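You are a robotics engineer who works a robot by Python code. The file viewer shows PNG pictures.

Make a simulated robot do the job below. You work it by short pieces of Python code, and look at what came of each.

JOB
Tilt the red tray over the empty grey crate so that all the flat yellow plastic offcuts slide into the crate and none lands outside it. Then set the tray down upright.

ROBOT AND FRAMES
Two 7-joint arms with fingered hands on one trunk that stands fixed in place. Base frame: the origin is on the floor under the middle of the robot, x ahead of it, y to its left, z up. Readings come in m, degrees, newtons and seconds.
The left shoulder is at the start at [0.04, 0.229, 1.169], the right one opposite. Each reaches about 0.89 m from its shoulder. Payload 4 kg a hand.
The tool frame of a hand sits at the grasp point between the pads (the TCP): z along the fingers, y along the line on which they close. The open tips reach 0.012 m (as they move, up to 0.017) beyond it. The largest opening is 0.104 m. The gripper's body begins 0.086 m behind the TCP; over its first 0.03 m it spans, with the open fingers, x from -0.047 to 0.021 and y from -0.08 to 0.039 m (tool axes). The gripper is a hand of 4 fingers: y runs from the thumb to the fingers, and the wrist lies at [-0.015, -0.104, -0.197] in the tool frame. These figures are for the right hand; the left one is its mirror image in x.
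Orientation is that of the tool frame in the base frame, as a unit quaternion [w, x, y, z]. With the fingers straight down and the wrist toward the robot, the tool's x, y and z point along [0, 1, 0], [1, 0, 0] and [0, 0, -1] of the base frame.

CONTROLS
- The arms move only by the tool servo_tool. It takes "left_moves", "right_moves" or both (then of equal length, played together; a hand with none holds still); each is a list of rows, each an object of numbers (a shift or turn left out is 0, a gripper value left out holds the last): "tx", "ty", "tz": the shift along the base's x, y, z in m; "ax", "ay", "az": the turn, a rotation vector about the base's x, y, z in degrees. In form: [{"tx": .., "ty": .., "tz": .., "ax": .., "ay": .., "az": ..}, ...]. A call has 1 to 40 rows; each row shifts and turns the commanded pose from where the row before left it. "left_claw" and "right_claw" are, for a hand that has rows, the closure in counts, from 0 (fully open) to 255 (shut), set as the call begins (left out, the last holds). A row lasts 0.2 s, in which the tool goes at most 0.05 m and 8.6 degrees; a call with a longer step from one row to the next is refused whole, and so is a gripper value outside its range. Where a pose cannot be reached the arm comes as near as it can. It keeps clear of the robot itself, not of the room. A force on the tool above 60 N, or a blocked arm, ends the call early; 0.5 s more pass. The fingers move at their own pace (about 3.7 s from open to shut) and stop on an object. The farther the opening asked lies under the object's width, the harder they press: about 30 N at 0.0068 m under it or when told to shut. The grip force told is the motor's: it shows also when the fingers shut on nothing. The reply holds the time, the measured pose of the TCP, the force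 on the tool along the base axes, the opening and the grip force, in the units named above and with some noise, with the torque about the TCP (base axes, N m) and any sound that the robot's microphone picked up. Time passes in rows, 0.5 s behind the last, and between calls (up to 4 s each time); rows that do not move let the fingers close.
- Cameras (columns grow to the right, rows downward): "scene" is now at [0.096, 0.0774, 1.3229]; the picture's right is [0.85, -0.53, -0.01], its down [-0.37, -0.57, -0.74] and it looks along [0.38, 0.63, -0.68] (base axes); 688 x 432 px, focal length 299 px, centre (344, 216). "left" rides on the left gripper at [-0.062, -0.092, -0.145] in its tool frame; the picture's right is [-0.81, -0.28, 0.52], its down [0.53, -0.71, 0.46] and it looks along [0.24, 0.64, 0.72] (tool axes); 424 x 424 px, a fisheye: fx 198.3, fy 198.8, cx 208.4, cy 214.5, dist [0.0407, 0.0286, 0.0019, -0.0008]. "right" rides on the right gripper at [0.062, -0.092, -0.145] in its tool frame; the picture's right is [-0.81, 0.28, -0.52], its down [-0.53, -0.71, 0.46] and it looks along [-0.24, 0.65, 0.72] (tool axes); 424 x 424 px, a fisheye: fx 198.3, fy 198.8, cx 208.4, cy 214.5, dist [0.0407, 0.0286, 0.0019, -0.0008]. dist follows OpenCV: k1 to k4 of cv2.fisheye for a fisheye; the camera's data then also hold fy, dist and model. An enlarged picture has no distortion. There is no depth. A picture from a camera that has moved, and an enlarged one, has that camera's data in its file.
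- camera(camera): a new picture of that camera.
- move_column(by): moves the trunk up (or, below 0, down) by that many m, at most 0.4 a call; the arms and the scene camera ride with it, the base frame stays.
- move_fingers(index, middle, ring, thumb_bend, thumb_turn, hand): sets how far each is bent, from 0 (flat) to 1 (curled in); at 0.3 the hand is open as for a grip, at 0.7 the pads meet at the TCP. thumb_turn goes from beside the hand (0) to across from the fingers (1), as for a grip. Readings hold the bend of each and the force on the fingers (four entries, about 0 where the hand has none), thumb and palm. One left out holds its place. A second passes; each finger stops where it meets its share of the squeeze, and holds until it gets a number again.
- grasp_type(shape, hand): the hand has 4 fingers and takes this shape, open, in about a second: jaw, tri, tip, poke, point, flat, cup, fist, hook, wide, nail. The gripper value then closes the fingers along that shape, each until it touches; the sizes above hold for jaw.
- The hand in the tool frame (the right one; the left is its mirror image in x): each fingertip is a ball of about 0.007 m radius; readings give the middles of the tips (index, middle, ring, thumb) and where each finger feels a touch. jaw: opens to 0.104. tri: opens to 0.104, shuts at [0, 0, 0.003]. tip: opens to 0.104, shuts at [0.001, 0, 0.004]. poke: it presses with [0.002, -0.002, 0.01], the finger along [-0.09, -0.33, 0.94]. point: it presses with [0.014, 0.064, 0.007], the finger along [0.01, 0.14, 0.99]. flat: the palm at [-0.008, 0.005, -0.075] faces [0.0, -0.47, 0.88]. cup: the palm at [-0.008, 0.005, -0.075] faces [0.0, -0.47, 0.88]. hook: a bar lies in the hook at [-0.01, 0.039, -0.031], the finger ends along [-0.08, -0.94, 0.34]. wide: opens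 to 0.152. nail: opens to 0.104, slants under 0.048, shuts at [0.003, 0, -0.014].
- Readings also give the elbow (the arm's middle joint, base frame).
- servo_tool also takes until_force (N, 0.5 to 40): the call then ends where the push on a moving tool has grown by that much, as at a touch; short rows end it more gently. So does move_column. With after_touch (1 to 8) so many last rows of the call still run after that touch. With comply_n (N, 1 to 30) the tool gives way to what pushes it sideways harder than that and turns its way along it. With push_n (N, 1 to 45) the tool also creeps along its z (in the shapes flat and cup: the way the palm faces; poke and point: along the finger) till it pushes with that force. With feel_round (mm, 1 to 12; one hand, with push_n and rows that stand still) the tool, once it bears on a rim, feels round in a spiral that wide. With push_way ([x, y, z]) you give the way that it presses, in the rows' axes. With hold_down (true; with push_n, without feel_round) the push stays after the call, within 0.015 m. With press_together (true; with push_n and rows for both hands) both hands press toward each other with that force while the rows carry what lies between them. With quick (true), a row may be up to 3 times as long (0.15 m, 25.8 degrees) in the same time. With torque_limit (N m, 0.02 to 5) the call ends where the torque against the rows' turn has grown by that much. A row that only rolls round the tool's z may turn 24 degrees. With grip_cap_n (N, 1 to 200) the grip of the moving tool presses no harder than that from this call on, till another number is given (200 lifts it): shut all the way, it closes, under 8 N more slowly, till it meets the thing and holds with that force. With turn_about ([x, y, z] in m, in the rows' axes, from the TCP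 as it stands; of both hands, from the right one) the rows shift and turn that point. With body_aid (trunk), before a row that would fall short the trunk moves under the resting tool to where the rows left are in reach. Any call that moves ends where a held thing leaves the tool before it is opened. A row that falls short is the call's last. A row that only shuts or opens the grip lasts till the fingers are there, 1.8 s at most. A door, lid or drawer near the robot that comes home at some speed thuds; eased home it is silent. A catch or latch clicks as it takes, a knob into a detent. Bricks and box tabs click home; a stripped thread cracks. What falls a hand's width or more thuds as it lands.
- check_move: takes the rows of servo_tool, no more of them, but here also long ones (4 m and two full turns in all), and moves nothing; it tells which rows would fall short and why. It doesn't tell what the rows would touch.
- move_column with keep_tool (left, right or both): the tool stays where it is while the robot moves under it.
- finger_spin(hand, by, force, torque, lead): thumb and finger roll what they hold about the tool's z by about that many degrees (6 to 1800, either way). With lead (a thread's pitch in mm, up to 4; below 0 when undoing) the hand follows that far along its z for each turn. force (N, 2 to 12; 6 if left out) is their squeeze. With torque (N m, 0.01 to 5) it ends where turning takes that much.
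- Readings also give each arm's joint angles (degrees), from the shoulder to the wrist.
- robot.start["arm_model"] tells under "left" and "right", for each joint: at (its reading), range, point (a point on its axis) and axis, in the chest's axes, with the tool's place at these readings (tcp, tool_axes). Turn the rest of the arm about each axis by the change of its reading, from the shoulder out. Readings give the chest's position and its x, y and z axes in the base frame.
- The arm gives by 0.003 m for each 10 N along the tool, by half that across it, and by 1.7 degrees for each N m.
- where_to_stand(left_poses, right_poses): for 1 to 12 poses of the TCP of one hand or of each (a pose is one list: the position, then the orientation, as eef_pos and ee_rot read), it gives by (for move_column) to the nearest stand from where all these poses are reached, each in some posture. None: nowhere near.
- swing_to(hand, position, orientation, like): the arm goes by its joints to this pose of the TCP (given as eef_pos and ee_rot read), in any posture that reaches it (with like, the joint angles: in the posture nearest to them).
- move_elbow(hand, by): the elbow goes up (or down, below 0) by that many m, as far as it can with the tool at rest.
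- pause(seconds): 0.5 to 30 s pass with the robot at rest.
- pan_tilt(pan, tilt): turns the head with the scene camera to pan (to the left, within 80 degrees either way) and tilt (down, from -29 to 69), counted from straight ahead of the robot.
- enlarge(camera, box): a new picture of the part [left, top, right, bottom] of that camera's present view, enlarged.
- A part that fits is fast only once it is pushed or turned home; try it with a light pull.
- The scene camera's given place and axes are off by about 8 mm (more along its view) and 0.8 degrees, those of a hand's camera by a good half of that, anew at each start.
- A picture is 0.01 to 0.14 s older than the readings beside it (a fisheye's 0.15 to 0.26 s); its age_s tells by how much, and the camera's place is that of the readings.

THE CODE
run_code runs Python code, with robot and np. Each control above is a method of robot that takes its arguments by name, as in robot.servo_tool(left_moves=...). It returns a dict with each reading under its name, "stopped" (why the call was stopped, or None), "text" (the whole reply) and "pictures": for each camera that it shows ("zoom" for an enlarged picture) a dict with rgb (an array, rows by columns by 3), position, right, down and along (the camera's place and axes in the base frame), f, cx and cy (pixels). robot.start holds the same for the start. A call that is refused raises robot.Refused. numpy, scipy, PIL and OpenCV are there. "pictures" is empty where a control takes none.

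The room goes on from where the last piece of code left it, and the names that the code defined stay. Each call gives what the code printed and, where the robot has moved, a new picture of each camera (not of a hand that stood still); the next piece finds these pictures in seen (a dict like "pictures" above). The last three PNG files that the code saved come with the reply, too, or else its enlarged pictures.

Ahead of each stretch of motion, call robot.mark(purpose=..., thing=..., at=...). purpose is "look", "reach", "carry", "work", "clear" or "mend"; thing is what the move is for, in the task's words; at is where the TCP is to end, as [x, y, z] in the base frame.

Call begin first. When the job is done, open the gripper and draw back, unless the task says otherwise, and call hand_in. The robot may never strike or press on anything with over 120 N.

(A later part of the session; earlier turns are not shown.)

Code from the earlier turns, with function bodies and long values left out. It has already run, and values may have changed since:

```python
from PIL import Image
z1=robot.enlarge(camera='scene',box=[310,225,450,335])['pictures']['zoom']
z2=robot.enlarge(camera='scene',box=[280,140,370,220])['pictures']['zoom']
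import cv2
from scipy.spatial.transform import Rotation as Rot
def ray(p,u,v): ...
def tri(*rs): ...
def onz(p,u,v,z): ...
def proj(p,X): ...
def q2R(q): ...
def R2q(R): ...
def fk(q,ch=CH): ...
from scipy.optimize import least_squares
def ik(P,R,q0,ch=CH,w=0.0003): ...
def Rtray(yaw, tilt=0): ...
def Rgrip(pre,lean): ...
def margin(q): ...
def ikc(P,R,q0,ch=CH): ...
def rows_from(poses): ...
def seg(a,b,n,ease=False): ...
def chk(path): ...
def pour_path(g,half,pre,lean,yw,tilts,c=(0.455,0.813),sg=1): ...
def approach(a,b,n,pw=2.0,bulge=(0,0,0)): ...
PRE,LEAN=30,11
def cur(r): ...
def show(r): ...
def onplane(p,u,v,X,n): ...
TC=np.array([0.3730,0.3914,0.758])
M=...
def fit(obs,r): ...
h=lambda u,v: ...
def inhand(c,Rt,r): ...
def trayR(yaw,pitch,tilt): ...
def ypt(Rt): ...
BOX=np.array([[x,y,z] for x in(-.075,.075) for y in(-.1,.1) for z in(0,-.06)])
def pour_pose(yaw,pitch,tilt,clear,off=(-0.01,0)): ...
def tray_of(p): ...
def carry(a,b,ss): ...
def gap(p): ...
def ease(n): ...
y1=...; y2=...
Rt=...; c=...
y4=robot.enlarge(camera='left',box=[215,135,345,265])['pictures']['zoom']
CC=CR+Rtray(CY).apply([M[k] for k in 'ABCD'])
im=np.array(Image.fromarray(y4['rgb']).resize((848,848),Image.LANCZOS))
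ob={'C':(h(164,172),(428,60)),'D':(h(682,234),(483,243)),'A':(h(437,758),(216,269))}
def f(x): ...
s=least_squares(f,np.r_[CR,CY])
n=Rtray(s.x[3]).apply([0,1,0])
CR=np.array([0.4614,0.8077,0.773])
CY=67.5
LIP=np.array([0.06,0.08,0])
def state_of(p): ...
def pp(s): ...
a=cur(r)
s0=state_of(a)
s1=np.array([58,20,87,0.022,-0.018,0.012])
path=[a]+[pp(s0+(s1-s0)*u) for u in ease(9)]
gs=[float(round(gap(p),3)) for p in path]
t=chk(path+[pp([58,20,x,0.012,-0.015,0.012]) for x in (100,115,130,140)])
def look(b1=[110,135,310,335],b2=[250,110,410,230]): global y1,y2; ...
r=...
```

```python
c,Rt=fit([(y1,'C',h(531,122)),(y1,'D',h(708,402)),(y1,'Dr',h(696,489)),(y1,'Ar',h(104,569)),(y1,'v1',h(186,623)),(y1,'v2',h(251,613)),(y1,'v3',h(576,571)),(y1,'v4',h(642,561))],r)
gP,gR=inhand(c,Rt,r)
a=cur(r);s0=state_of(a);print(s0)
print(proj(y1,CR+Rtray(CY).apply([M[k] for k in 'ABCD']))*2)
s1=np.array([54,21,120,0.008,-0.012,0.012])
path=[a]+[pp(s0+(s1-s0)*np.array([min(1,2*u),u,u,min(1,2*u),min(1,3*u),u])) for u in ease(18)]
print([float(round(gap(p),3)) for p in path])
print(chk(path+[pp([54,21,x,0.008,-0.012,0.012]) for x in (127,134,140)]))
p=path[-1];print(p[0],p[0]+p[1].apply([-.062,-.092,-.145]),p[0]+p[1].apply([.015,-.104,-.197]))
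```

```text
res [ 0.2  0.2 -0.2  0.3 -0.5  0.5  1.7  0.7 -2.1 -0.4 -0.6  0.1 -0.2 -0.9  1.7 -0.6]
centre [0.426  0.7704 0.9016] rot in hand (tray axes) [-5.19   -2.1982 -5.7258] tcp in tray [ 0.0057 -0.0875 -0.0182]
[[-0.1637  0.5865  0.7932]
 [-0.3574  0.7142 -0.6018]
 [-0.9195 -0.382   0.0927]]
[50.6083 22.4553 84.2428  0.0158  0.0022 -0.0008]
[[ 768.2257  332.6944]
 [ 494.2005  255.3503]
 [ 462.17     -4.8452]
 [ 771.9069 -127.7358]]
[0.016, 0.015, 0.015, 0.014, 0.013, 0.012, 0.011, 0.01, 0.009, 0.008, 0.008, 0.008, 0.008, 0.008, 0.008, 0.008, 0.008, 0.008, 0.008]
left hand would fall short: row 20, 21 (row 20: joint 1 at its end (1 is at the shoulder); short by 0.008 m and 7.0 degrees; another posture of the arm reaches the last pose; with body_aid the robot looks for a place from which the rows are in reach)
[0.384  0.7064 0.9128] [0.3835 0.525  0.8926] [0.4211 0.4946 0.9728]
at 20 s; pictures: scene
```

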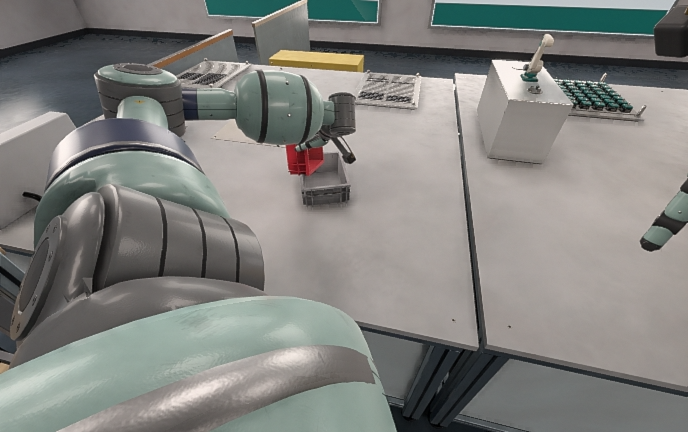

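```python
s1=np.array([54,21,120,0.012,-0.02,0.010])
path=[a]+[pp(s0+(s1-s0)*np.array([min(1,2*u),u,u,min(1,2*u),min(1,2.5*u),u])) for u in ease(18)]
t=chk(path);print(t)
if 'every row' in t:
    robot.mark(purpose='work',thing='red tray',at=[float(v) for v in path[-1][0]])
    r=robot.servo_tool(left_moves=rows_from(path));show(r);look([100,80,330,310])
```

```text
every row is in reach
stopped: None
time: 24.1
left_eef_pos: [0.3759, 0.7078, 0.9164]
left_ee_rot: [0.647, -0.431, -0.592, -0.211]
left_contact_force: [0.5, -0.2, -1.8]
left_wrist_torque: [-0.06, 0.09, 0.02]
left_grip_width: 0.0
left_grip_force: 29.9
left_shape: jaw
left_bend: [0.71, 0.71, 0.71, 0.7, 1.0]
left_finger forces: [16.0, 7.6, 4.8, 0.1, 27.9, 0.1]
left_fingertips: [[-0.0064, 0.0039, 0.0032], [0.0105, 0.0046, 0.0023], [0.0271, 0.0071, -0.0021], [-0.0005, -0.0079, 0.0032]]
left_touch: [[-0.006, -0.0006, 0.0031], [0.0092, 0.0003, 0.003], [0.0282, 0.0019, -0.0035], [0.0007, -0.0033, 0.0018]]
left_joint angles: [-60.9, 116.0, 14.1, 96.8, 34.2, -90.9, 40.8]
left_elbow: [0.1898, 0.5355, 1.2198]
left joints allow a turn about the tool's z of: [70.0, -10.0]
trunk travel left (down, up): [-0.375, 0.132]
chest position: [0.0175, 0.0003, 1.1686]
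chest axes: [[0.9999, 0.0, -0.0137], [0.0, 1.0, -0.0002], [0.0137, 0.0002, 0.9999]]
head pan, tilt: [57.9, 42.2]
heard: thud, thud
at 24 s; pictures: scene, left, a.png, b.png
```

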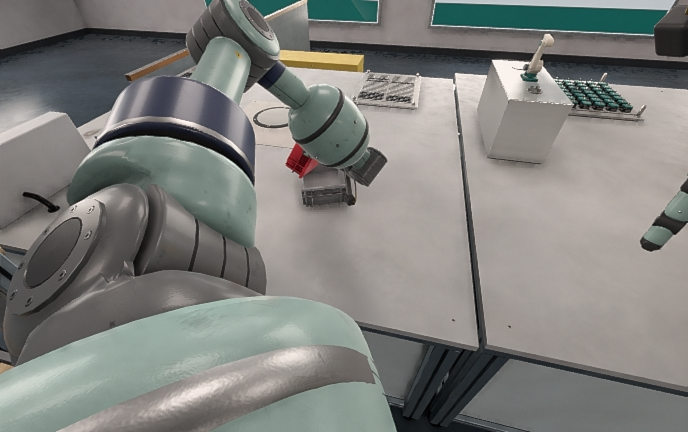

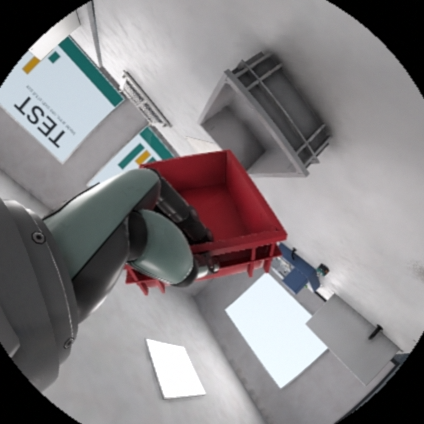

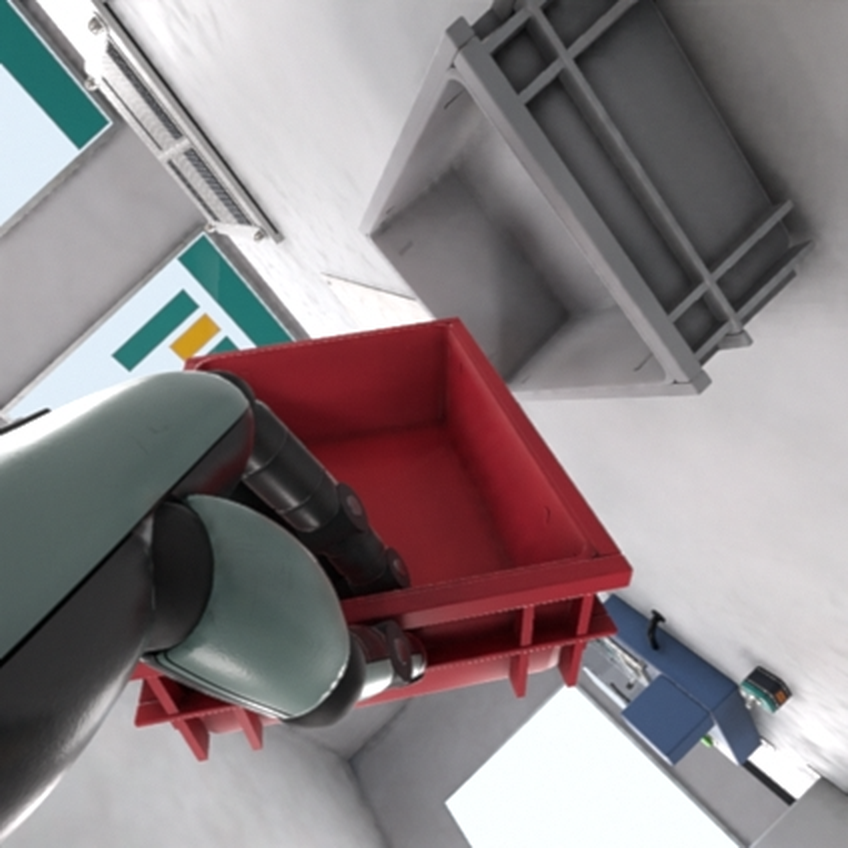

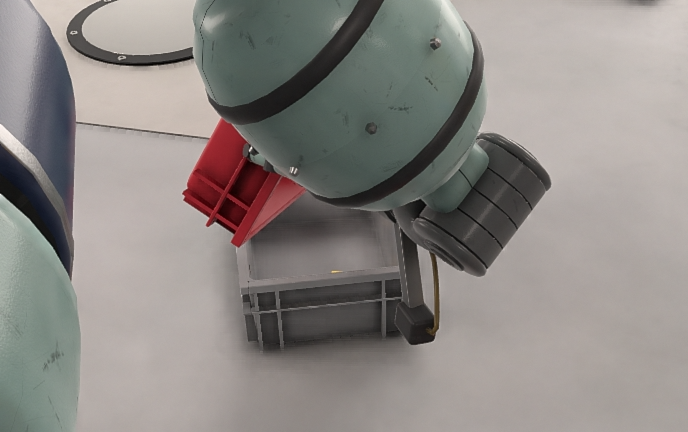

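```python
a=cur(r);b=(np.array([0.360,0.728,0.975]),q2R([-0.208,0.407,0.886,0.075]))
path=[a]+seg(a,b,12,True)
print([float(round(gap(p),3)) for p in path])
t=chk(path);print(t)
if 'every row' in t and min(gap(p) for p in path)>0.009:
    robot.mark(purpose='carry',thing='red tray',at=[0.298,0.418,0.741])
    r=robot.servo_tool(left_moves=rows_from(path));show(r);look([110,125,350,335])
    y4=robot.enlarge(camera='left',box=[225,140,345,260])['pictures']['zoom']
    Image.fromarray(y4['rgb']).resize((848,848),Image.LANCZOS).save('c.png')
```

```text
[0.012, 0.014, 0.016, 0.021, 0.026, 0.033, 0.038, 0.041, 0.045, 0.049, 0.054, 0.059, 0.063]
every row is in reach
stopped: None
time: 27.0
left_eef_pos: [0.3599, 0.7292, 0.978]
left_ee_rot: [-0.211, 0.407, 0.885, 0.078]
left_contact_force: [0.6, 0.5, -1.0]
left_wrist_torque: [-0.13, 0.07, -0.04]
left_grip_width: 0.0
left_grip_force: 30.0
left_shape: jaw
left_bend: [0.71, 0.71, 0.71, 0.7, 1.0]
left_finger forces: [17.5, 7.2, 3.9, 0.0, 28.2, 0.0]
left_fingertips: [[-0.0066, 0.005, 0.0041], [0.0105, 0.0046, 0.0023], [0.027, 0.0056, -0.0021], [0.0003, -0.0065, 0.0035]]
left_touch: [[-0.0061, 0.0001, 0.003], [0.01, -0.0003, 0.0019], [0.0277, 0.0018, -0.0027], [-0.0002, -0.0025, 0.0036]]
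left_joint angles: [-21.2, 69.2, 41.6, 99.9, 34.3, -91.1, 20.0]
left_elbow: [0.0272, 0.556, 1.0641]
left joints allow a turn about the tool's z of: [110.0, -40.0]
trunk travel left (down, up): [-0.375, 0.132]
chest position: [0.0172, 0.0004, 1.1686]
chest axes: [[0.9999, 0.0, -0.0135], [0.0, 1.0, -0.0003], [0.0135, 0.0003, 0.9999]]
head pan, tilt: [57.9, 42.2]
at 27 s; pictures: scene, left, a.png, b.png, c.png
```

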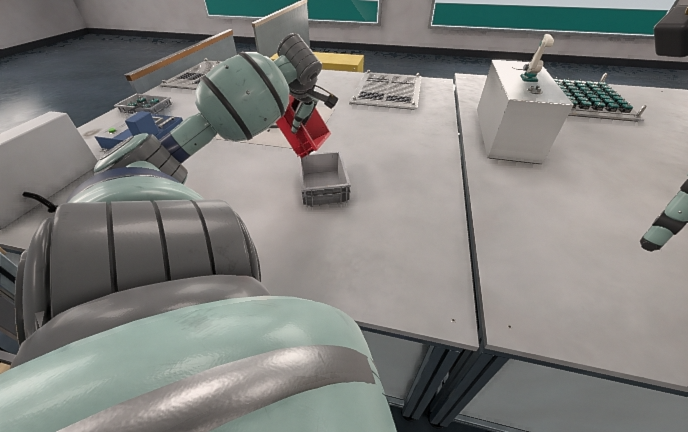

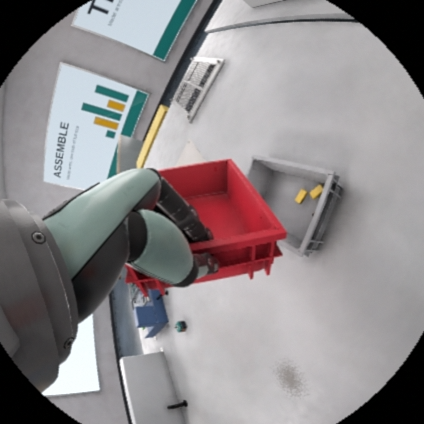

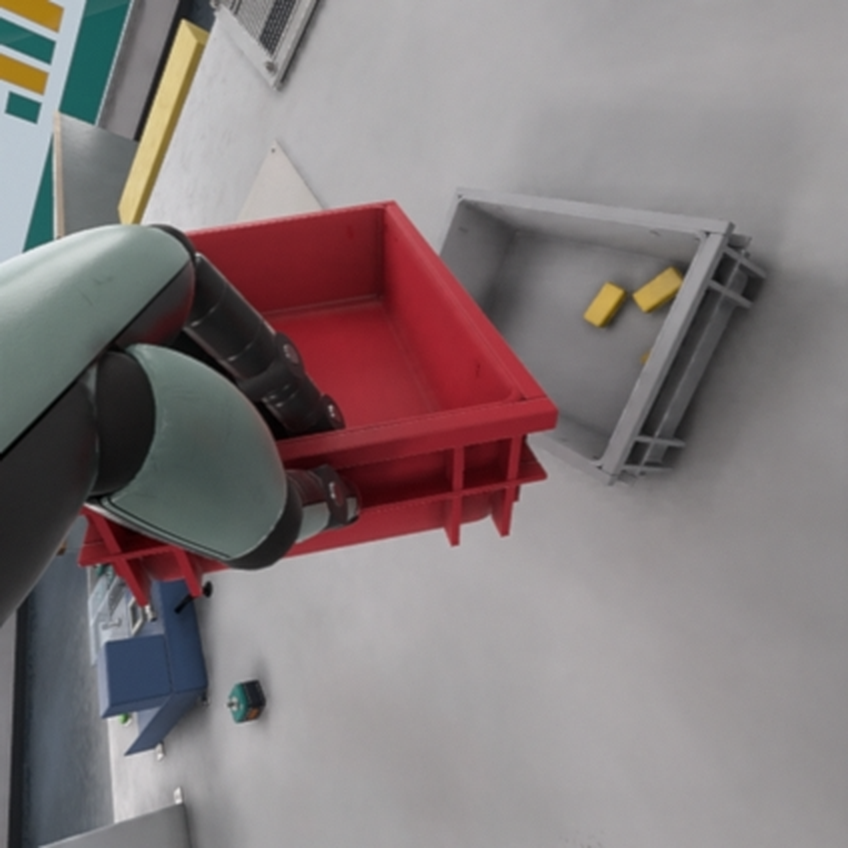

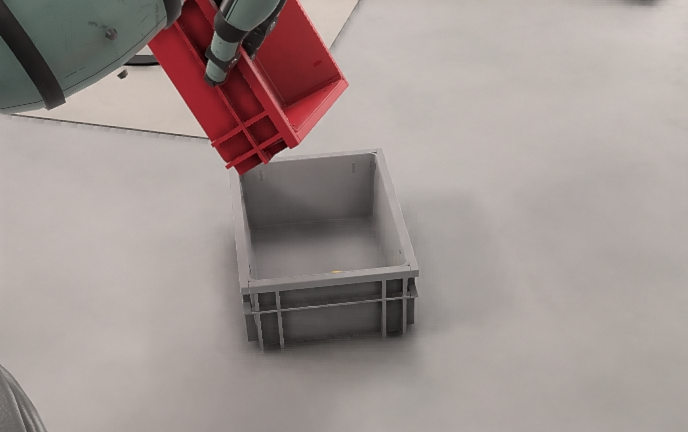

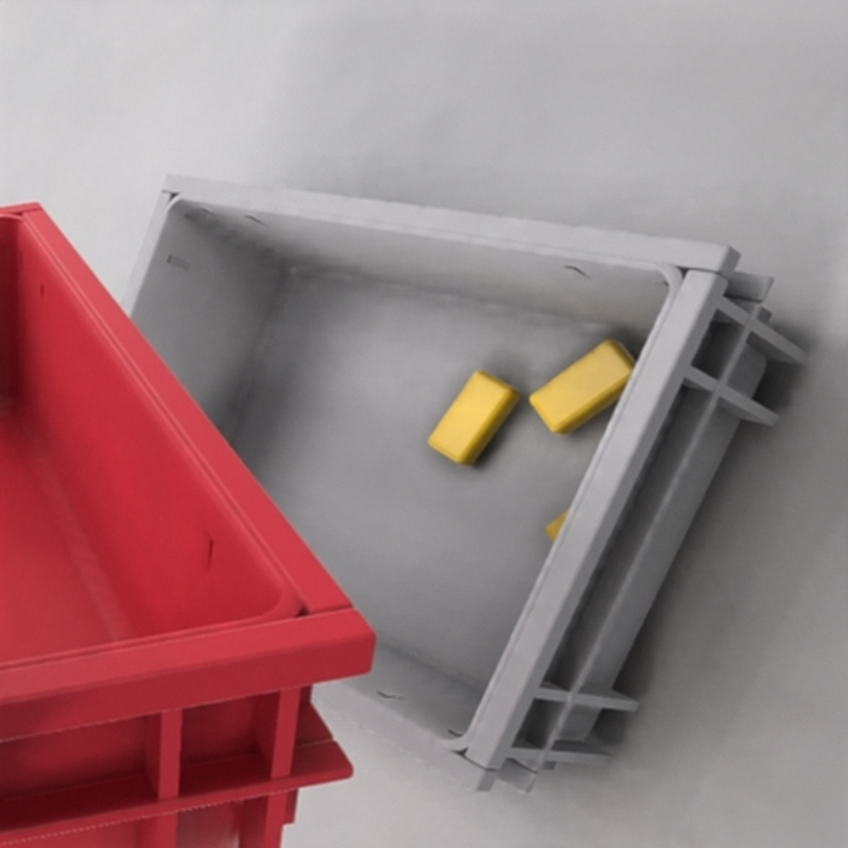

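```python
gRsag=Rot.from_rotvec([-15.8,-0.3,4.2],degrees=True).inv()*Rgrip(PRE,LEAN)
gR=gRsag;gP=np.array([0.0054,-0.0893,-0.0169])
a=cur(r)
Rt1=trayR(-9,3,0);c1=TC+[0.02,0.02,0.04]
b=(c1+Rt1.apply(gP),Rt1*gR)
path=[a]+carry(b,a,1-ease(20))
print([float(round(gap(p),3)) for p in path])
print([float((tray_of(p)[0]+tray_of(p)[1].apply(BOX))[:,2].min().round(3)) for p in path])
rows=rows_from(path);print(max(np.linalg.norm([w['ax'],w['ay'],w['az']]) for w in rows))
t=chk(path+[(b[0]-[0,0,0.045],b[1])]);print(t)
if 'every row' in t and min(gap(p) for p in path)>0.025:
    robot.mark(purpose='carry',thing='red tray',at=[float(b[0][0]),float(b[0][1]),0.741])
    r=robot.servo_tool(left_moves=rows);show(r);look(b2=[280,200,450,320])
```

```text
[0.073, 0.074, 0.074, 0.075, 0.075, 0.075, 0.074, 0.073, 0.071, 0.078, 0.086, 0.087, 0.083, 0.077, 0.086, 0.106, 0.131, 0.157, 0.179, 0.198, 0.212]
[0.846, 0.847, 0.847, 0.848, 0.848, 0.848, 0.847, 0.846, 0.843, 0.839, 0.833, 0.827, 0.819, 0.809, 0.799, 0.788, 0.776, 0.764, 0.753, 0.742, 0.733]
5.573176679492452
every row is in reach
stopped: None
time: 32.2
left_eef_pos: [0.3046, 0.4185, 0.7829]
left_ee_rot: [0.313, 0.745, 0.584, -0.076]
left_contact_force: [-0.6, 0.7, -1.4]
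left_wrist_torque: [0.05, 0.14, -0.03]
left_grip_width: 0.0
left_grip_force: 29.5
left_shape: jaw
left_bend: [0.7, 0.71, 0.72, 0.7, 1.0]
left_finger forces: [21.1, 5.8, 0.1, 0.0, 26.9, 0.1]
left_fingertips: [[-0.0063, 0.0053, 0.0036], [0.0119, 0.0028, 0.0026], [0.027, 0.0028, -0.003], [-0.0012, -0.006, 0.0025]]
left_touch: [[-0.0065, 0.0029, 0.0025], [0.0111, -0.0011, 0.0024], -, [0.0005, -0.0014, 0.0045]]
left_joint angles: [-26.4, 15.9, 49.5, 107.8, 93.9, -78.3, -43.0]
left_elbow: [-0.087, 0.3441, 0.8694]
left joints allow a turn about the tool's z of: [150.0, -110.0]
trunk travel left (down, up): [-0.375, 0.132]
chest position: [0.0171, 0.0002, 1.1687]
chest axes: [[0.9999, 0.0, -0.0134], [0.0, 1.0, -0.0001], [0.0134, 0.0001, 0.9999]]
head pan, tilt: [57.9, 42.2]
at 32 s; pictures: scene, left, a.png, b.png
```

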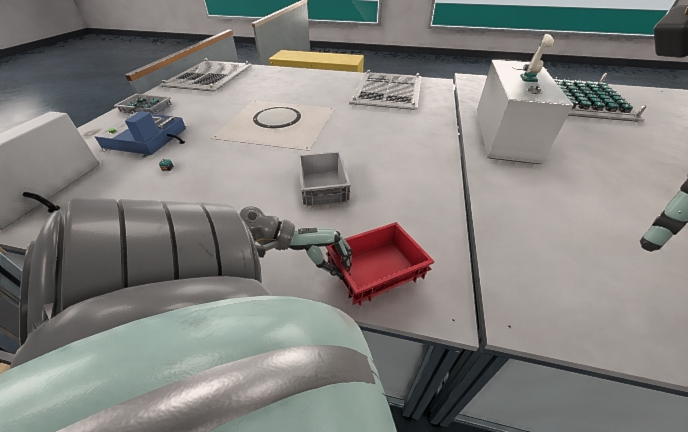

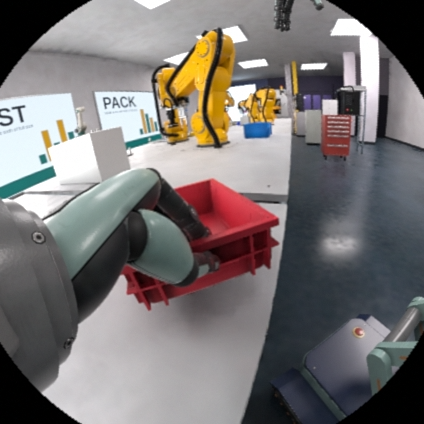

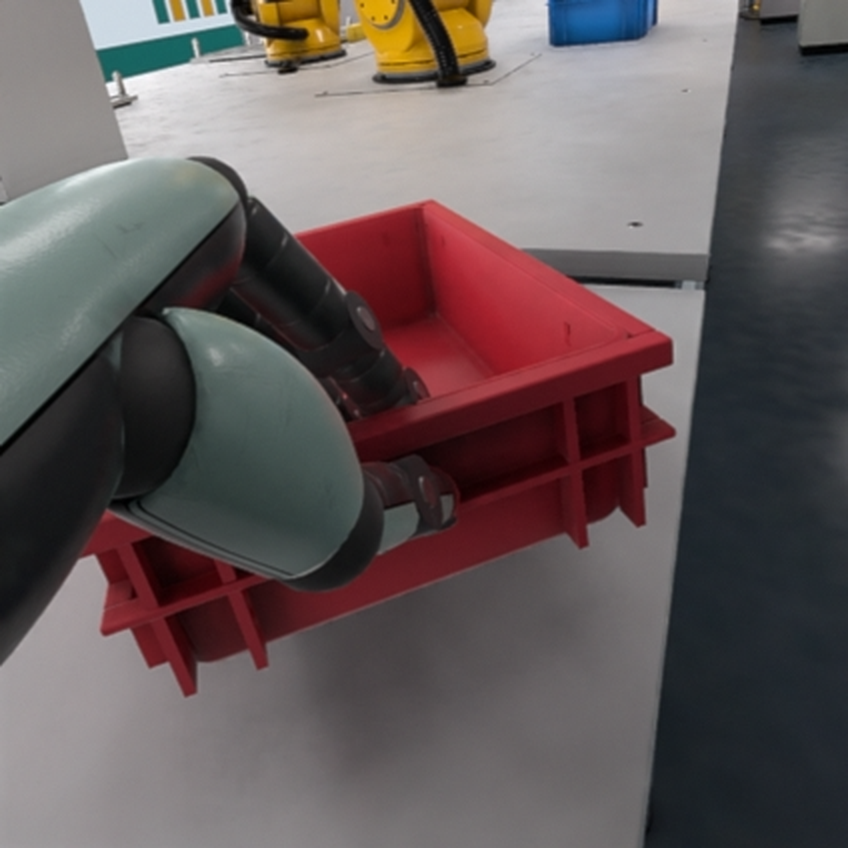

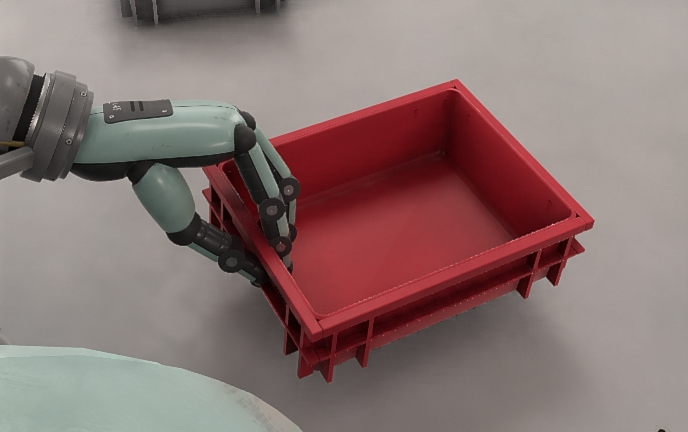

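```python
c,Rt=fit([(y1,'C',h(433,199)),(y1,'D',h(672,337)),(y1,'Dr',h(676,432)),(y1,'Ar',h(101,632)),(y1,'v1',h(190,695)),(y1,'v2',h(263,668)),(y1,'v3',h(584,548)),(y1,'v4',h(641,526))],r)
gP,gR=inhand(c,Rt,r);print(ypt(Rt))
a=cur(r);Rt1=trayR(-8,1,0);c1=TC+[0.019,0.019,-0.003]
b=(c1+Rt1.apply(gP),Rt1*gR);print(b[0])
m=(b[0]+[0,0,0.012],b[1])
path=[a]+seg(a,m,7)+seg(m,b,4)
t=chk(path);print(t)
if 'every row' in t:
    robot.mark(purpose='carry',thing='red tray',at=[float(v) for v in b[0]])
    r=robot.servo_tool(left_moves=rows_from(path),until_force=3);show(r);look(b2=[280,210,450,330])
```

```text
res [ 0.1  0.5 -0.3  0.8 -0.2  1.4  0.9  1.6 -1.8 -0.4 -0.3 -1.2 -0.  -1.2  1.8 -1.6]
centre [0.3929 0.4157 0.793 ] rot in hand (tray axes) [-16.4608  -2.2862   8.4123] tcp in tray [ 0.0045 -0.0872 -0.0163]
[[-0.0879  0.9935  0.0719]
 [-0.9953 -0.0905  0.0343]
 [ 0.0406 -0.0686  0.9968]]
[-5.2071  3.9325 -2.3345]
[0.3047 0.4181 0.7402]
every row is in reach
stopped: None
time: 34.8
left_eef_pos: [0.3043, 0.4198, 0.7413]
left_ee_rot: [0.312, 0.767, 0.558, -0.052]
left_contact_force: [-0.4, 0.4, -2.2]
left_wrist_torque: [0.03, 0.14, 0.03]
left_grip_width: 0.0
left_grip_force: 29.9
left_shape: jaw
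left_bend: [0.7, 0.71, 0.72, 0.7, 1.0]
left_finger forces: [20.3, 7.5, 1.4, 0.0, 29.2, 0.0]
left_fingertips: [[-0.0063, 0.0053, 0.0036], [0.0091, 0.0041, 0.004], [0.027, 0.0028, -0.003], [-0.0015, -0.0066, 0.0016]]
left_touch: [[-0.007, 0.0025, 0.0031], [0.0082, -0.0005, 0.0018], [0.0254, -0.0027, -0.0031], [-0.0004, -0.0019, 0.003]]
left_joint angles: [-24.6, 14.9, 47.3, 100.2, 94.6, -78.5, -55.1]
left_elbow: [-0.0769, 0.3387, 0.8635]
left joints allow a turn about the tool's z of: [140.0, -130.0]
trunk travel left (down, up): [-0.375, 0.132]
chest position: [0.0171, 0.0003, 1.1687]
chest axes: [[0.9999, 0.0, -0.0134], [0.0, 1.0, -0.0002], [0.0134, 0.0002, 0.9999]]
head pan, tilt: [57.9, 42.2]
at 35 s; pictures: scene, left, a.png, b.png
```

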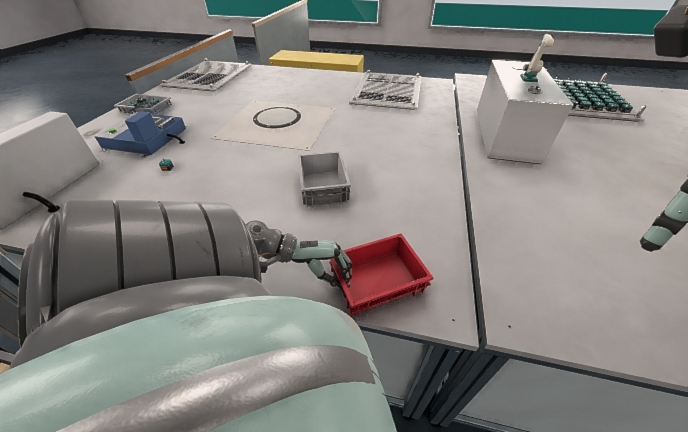

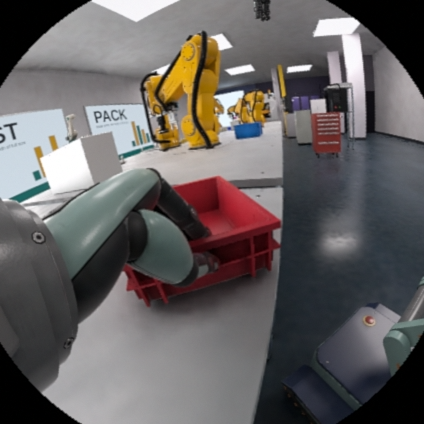

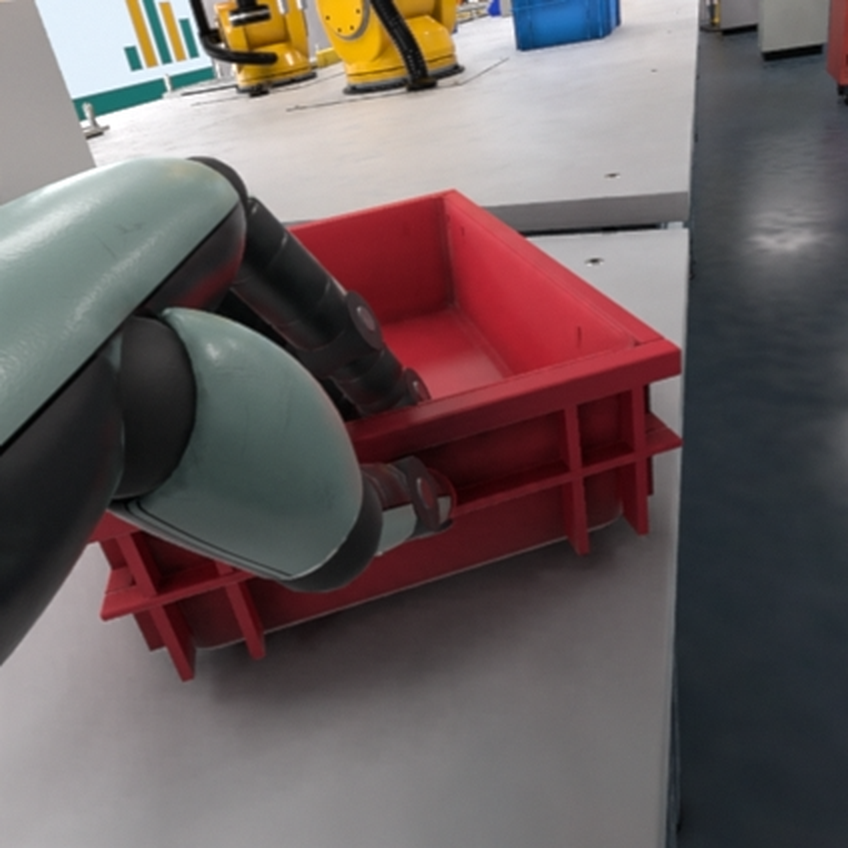

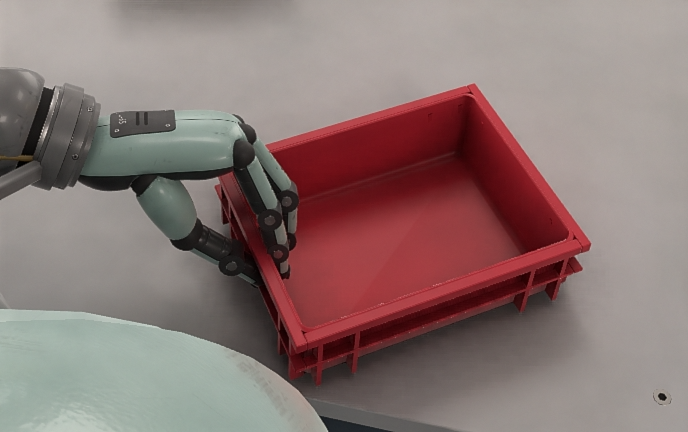

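```python
robot.mark(purpose='carry',thing='red tray',at=[0.3045,0.419,0.738])
r=robot.servo_tool(left_moves=[{'tz':-0.001}]*5+[{}]*2,until_force=2);show(r)
```

```text
stopped: stopped in row 3 (left hand): the force on the tool changed by as much as was asked; the commanded pose now lies on the row's line, as far along as the tool got
time: 36.0
left_eef_pos: [0.3042, 0.4183, 0.7392]
left_ee_rot: [0.312, 0.768, 0.557, -0.052]
left_contact_force: [0.3, -0.8, -1.8]
left_wrist_torque: [-0.02, 0.15, 0.01]
left_grip_width: 0.0
left_grip_force: 29.8
left_shape: jaw
left_bend: [0.7, 0.71, 0.72, 0.7, 1.0]
left_finger forces: [20.9, 6.1, 2.0, 0.0, 29.1, 0.1]
left_fingertips: [[-0.0063, 0.0053, 0.0036], [0.0106, 0.0043, 0.0022], [0.027, 0.0028, -0.003], [-0.0015, -0.0066, 0.0016]]
left_touch: [[-0.007, 0.0022, 0.0029], [0.0099, -0.0004, 0.0021], [0.0262, -0.0021, -0.0029], [0.0001, -0.0011, 0.0037]]
left_joint angles: [-24.6, 14.8, 47.3, 100.1, 94.5, -78.5, -55.3]
left_elbow: [-0.0773, 0.3411, 0.8657]
left joints allow a turn about the tool's z of: [140.0, -130.0]
trunk travel left (down, up): [-0.375, 0.132]
chest position: [0.0171, 0.0001, 1.1687]
chest axes: [[0.9999, 0.0, -0.0134], [0.0, 1.0, 0.0], [0.0134, 0.0, 0.9999]]
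head pan, tilt: [57.9, 42.2]
stopped in row 3 (left hand): the force on the tool changed by as much as was asked; the commanded pose now lies on the row's line, as far along as the tool got
at 36 s; pictures: scene
```

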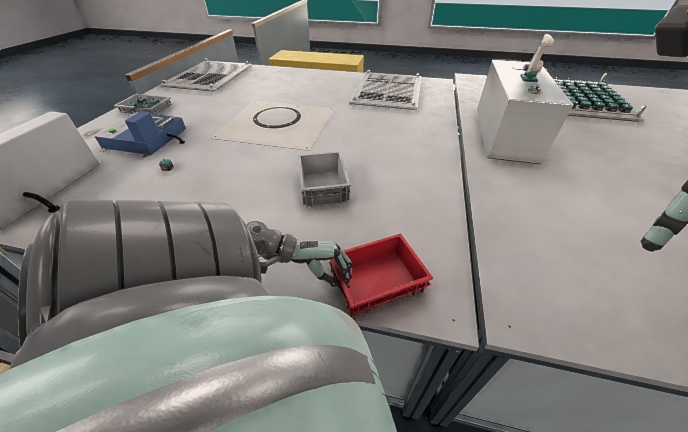

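```python
a=cur(r)
end=a[0]+[-0.025,0.03,0.13]
robot.mark(purpose='clear',thing='red tray',at=[float(v) for v in end])
r=robot.servo_tool(left_moves=[{}],left_claw=125);show(r)
if r['left_grip_width']>0.04 and max(r['left_finger forces'])<1:
    a=cur(r)
    path=[a]+[(a[0]+np.array([-0.025*u**3,0.03*u**3,0.13*u]),a[1]) for u in ease(8)]
    t=chk(path);print(t)
    if 'every row' in t:
        r=robot.servo_tool(left_moves=rows_from(path));show(r)
look(b1=[100,150,340,390],b2=[230,140,500,335])
```

```text
stopped: None
time: 37.9
left_eef_pos: [0.3042, 0.4184, 0.7395]
left_ee_rot: [0.313, 0.767, 0.557, -0.051]
left_contact_force: [0.0, 0.1, -0.1]
left_mean force: [0.01, -0.08, 0.2]
left_wrist_torque: [-0.01, 0.0, -0.03]
left_grip_width: 0.0527
left_grip_force: 0.1
left_shape: jaw
left_bend: [0.5, 0.5, 0.5, 0.5, 1.0]
left_finger forces: [0.1, 0.1, 0.0, 0.0, 0.0, 0.0]
left_fingertips: [[-0.0059, 0.0334, 0.0035], [0.0112, 0.0338, 0.0045], [0.0269, 0.034, 0.0009], [0.0003, -0.0351, 0.0035]]
left_joint angles: [-24.6, 14.7, 47.4, 100.1, 94.7, -78.5, -55.5]
left_elbow: [-0.0812, 0.3375, 0.8625]
left joints allow a turn about the tool's z of: [140.0, -130.0]
trunk travel left (down, up): [-0.375, 0.132]
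chest position: [0.017, 0.0001, 1.1687]
chest axes: [[0.9999, 0.0, -0.0133], [0.0, 1.0, 0.0], [0.0133, 0.0, 0.9999]]
head pan, tilt: [57.9, 42.2]
every row is in reach
stopped: None
time: 39.9
left_eef_pos: [0.2775, 0.4491, 0.8685]
left_ee_rot: [0.313, 0.767, 0.558, -0.05]
left_contact_force: [-0.1, -1.4, 0.1]
left_wrist_torque: [-0.03, 0.01, 0.0]
left_grip_width: 0.0525
left_grip_force: 0.2
left_shape: jaw
left_bend: [0.5, 0.5, 0.5, 0.5, 1.0]
left_finger forces: [0.0, 0.0, 0.0, 0.0, 0.0, 0.0]
left_fingertips: [[-0.0059, 0.0334, 0.0035], [0.0112, 0.0338, 0.0045], [0.0269, 0.034, 0.0009], [0.0003, -0.0351, 0.0035]]
left_joint angles: [-29.7, 21.8, 59.6, 113.3, 102.9, -83.9, -38.4]
left_elbow: [-0.101, 0.3796, 0.8925]
left joints allow a turn about the tool's z of: [150.0, -180.0]
trunk travel left (down, up): [-0.375, 0.132]
chest position: [0.0169, 0.0002, 1.1687]
chest axes: [[0.9999, 0.0, -0.0132], [0.0, 1.0, -0.0001], [0.0132, 0.0001, 0.9999]]
head pan, tilt: [57.9, 42.2]
at 40 s; pictures: scene, left, a.png, b.png
```

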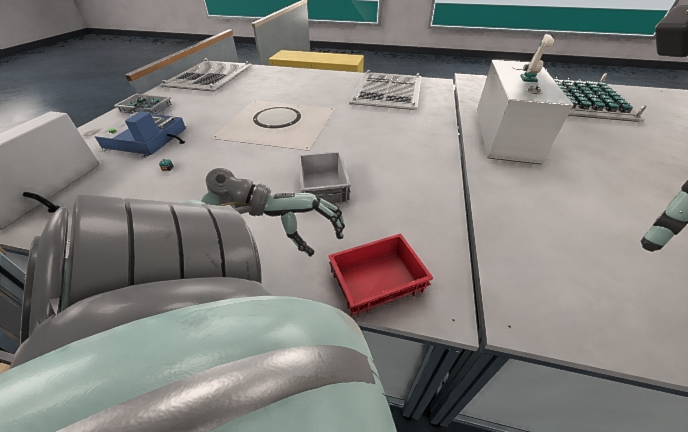

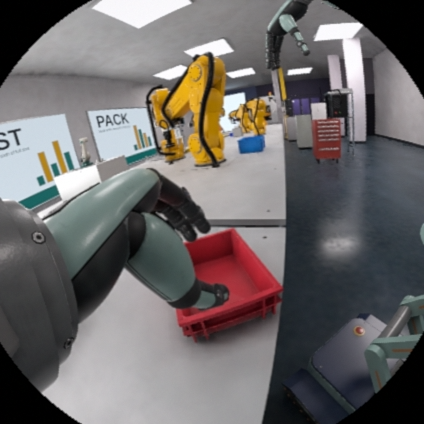

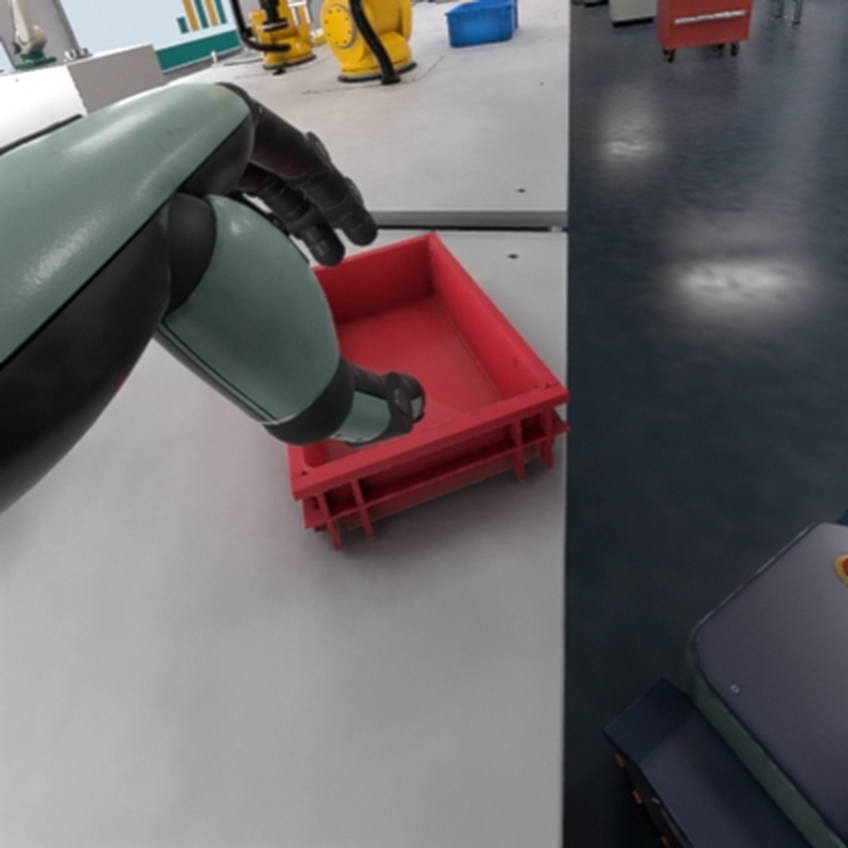

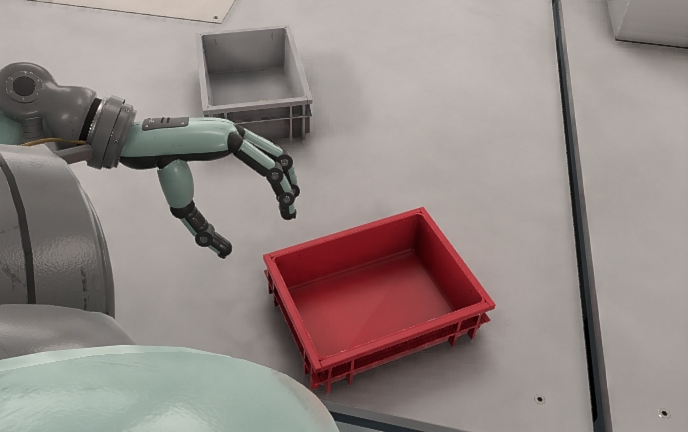

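```python
now=np.array([onz(y2,*a,0.758) for a in [(263,256),(423,207),(496,305),(315,367)]])
was=np.array([onz(z1,*a,0.758) for a in [(130,149),(421,59),(551,243),(226,361)]])
ang=lambda P:np.degrees(np.arctan2(*(P[1]-P[0]+P[2]-P[3])[1::-1]))
print('tray shift',np.linalg.norm(now.mean(0)-was.mean(0)),'turn',ang(now)-ang(was))
print('rim heights',tri(ray(y2,263,256),ray(y1,*h(292,491))),tri(ray(y2,496,305),ray(y1,*h(436,233))),tri(ray(y2,315,367),ray(y1,*h(569,393))))
print('crate shift',onz(y2,290,25,0.773)-onz(z2,428,60,0.773),onz(y2,313,99,0.773)-onz(z2,483,243,0.773))
```

```text
tray shift 0.02486473407144692 turn -0.19244568100073955
rim heights (array([0.3084, 0.501 , 0.7558]), [0.0012, 0.0012]) (array([0.4777, 0.3149, 0.7554]), [0.0018, 0.0018]) (array([0.2795, 0.3539, 0.7589]), [0.0026, 0.0026])
crate shift [-0.0003 -0.0009  0.    ] [0.0017 0.0011 0.    ]
at 40 s; pictures: none, as the robot has not moved
```

Request:
hand_in()

```text
Handed in.
```

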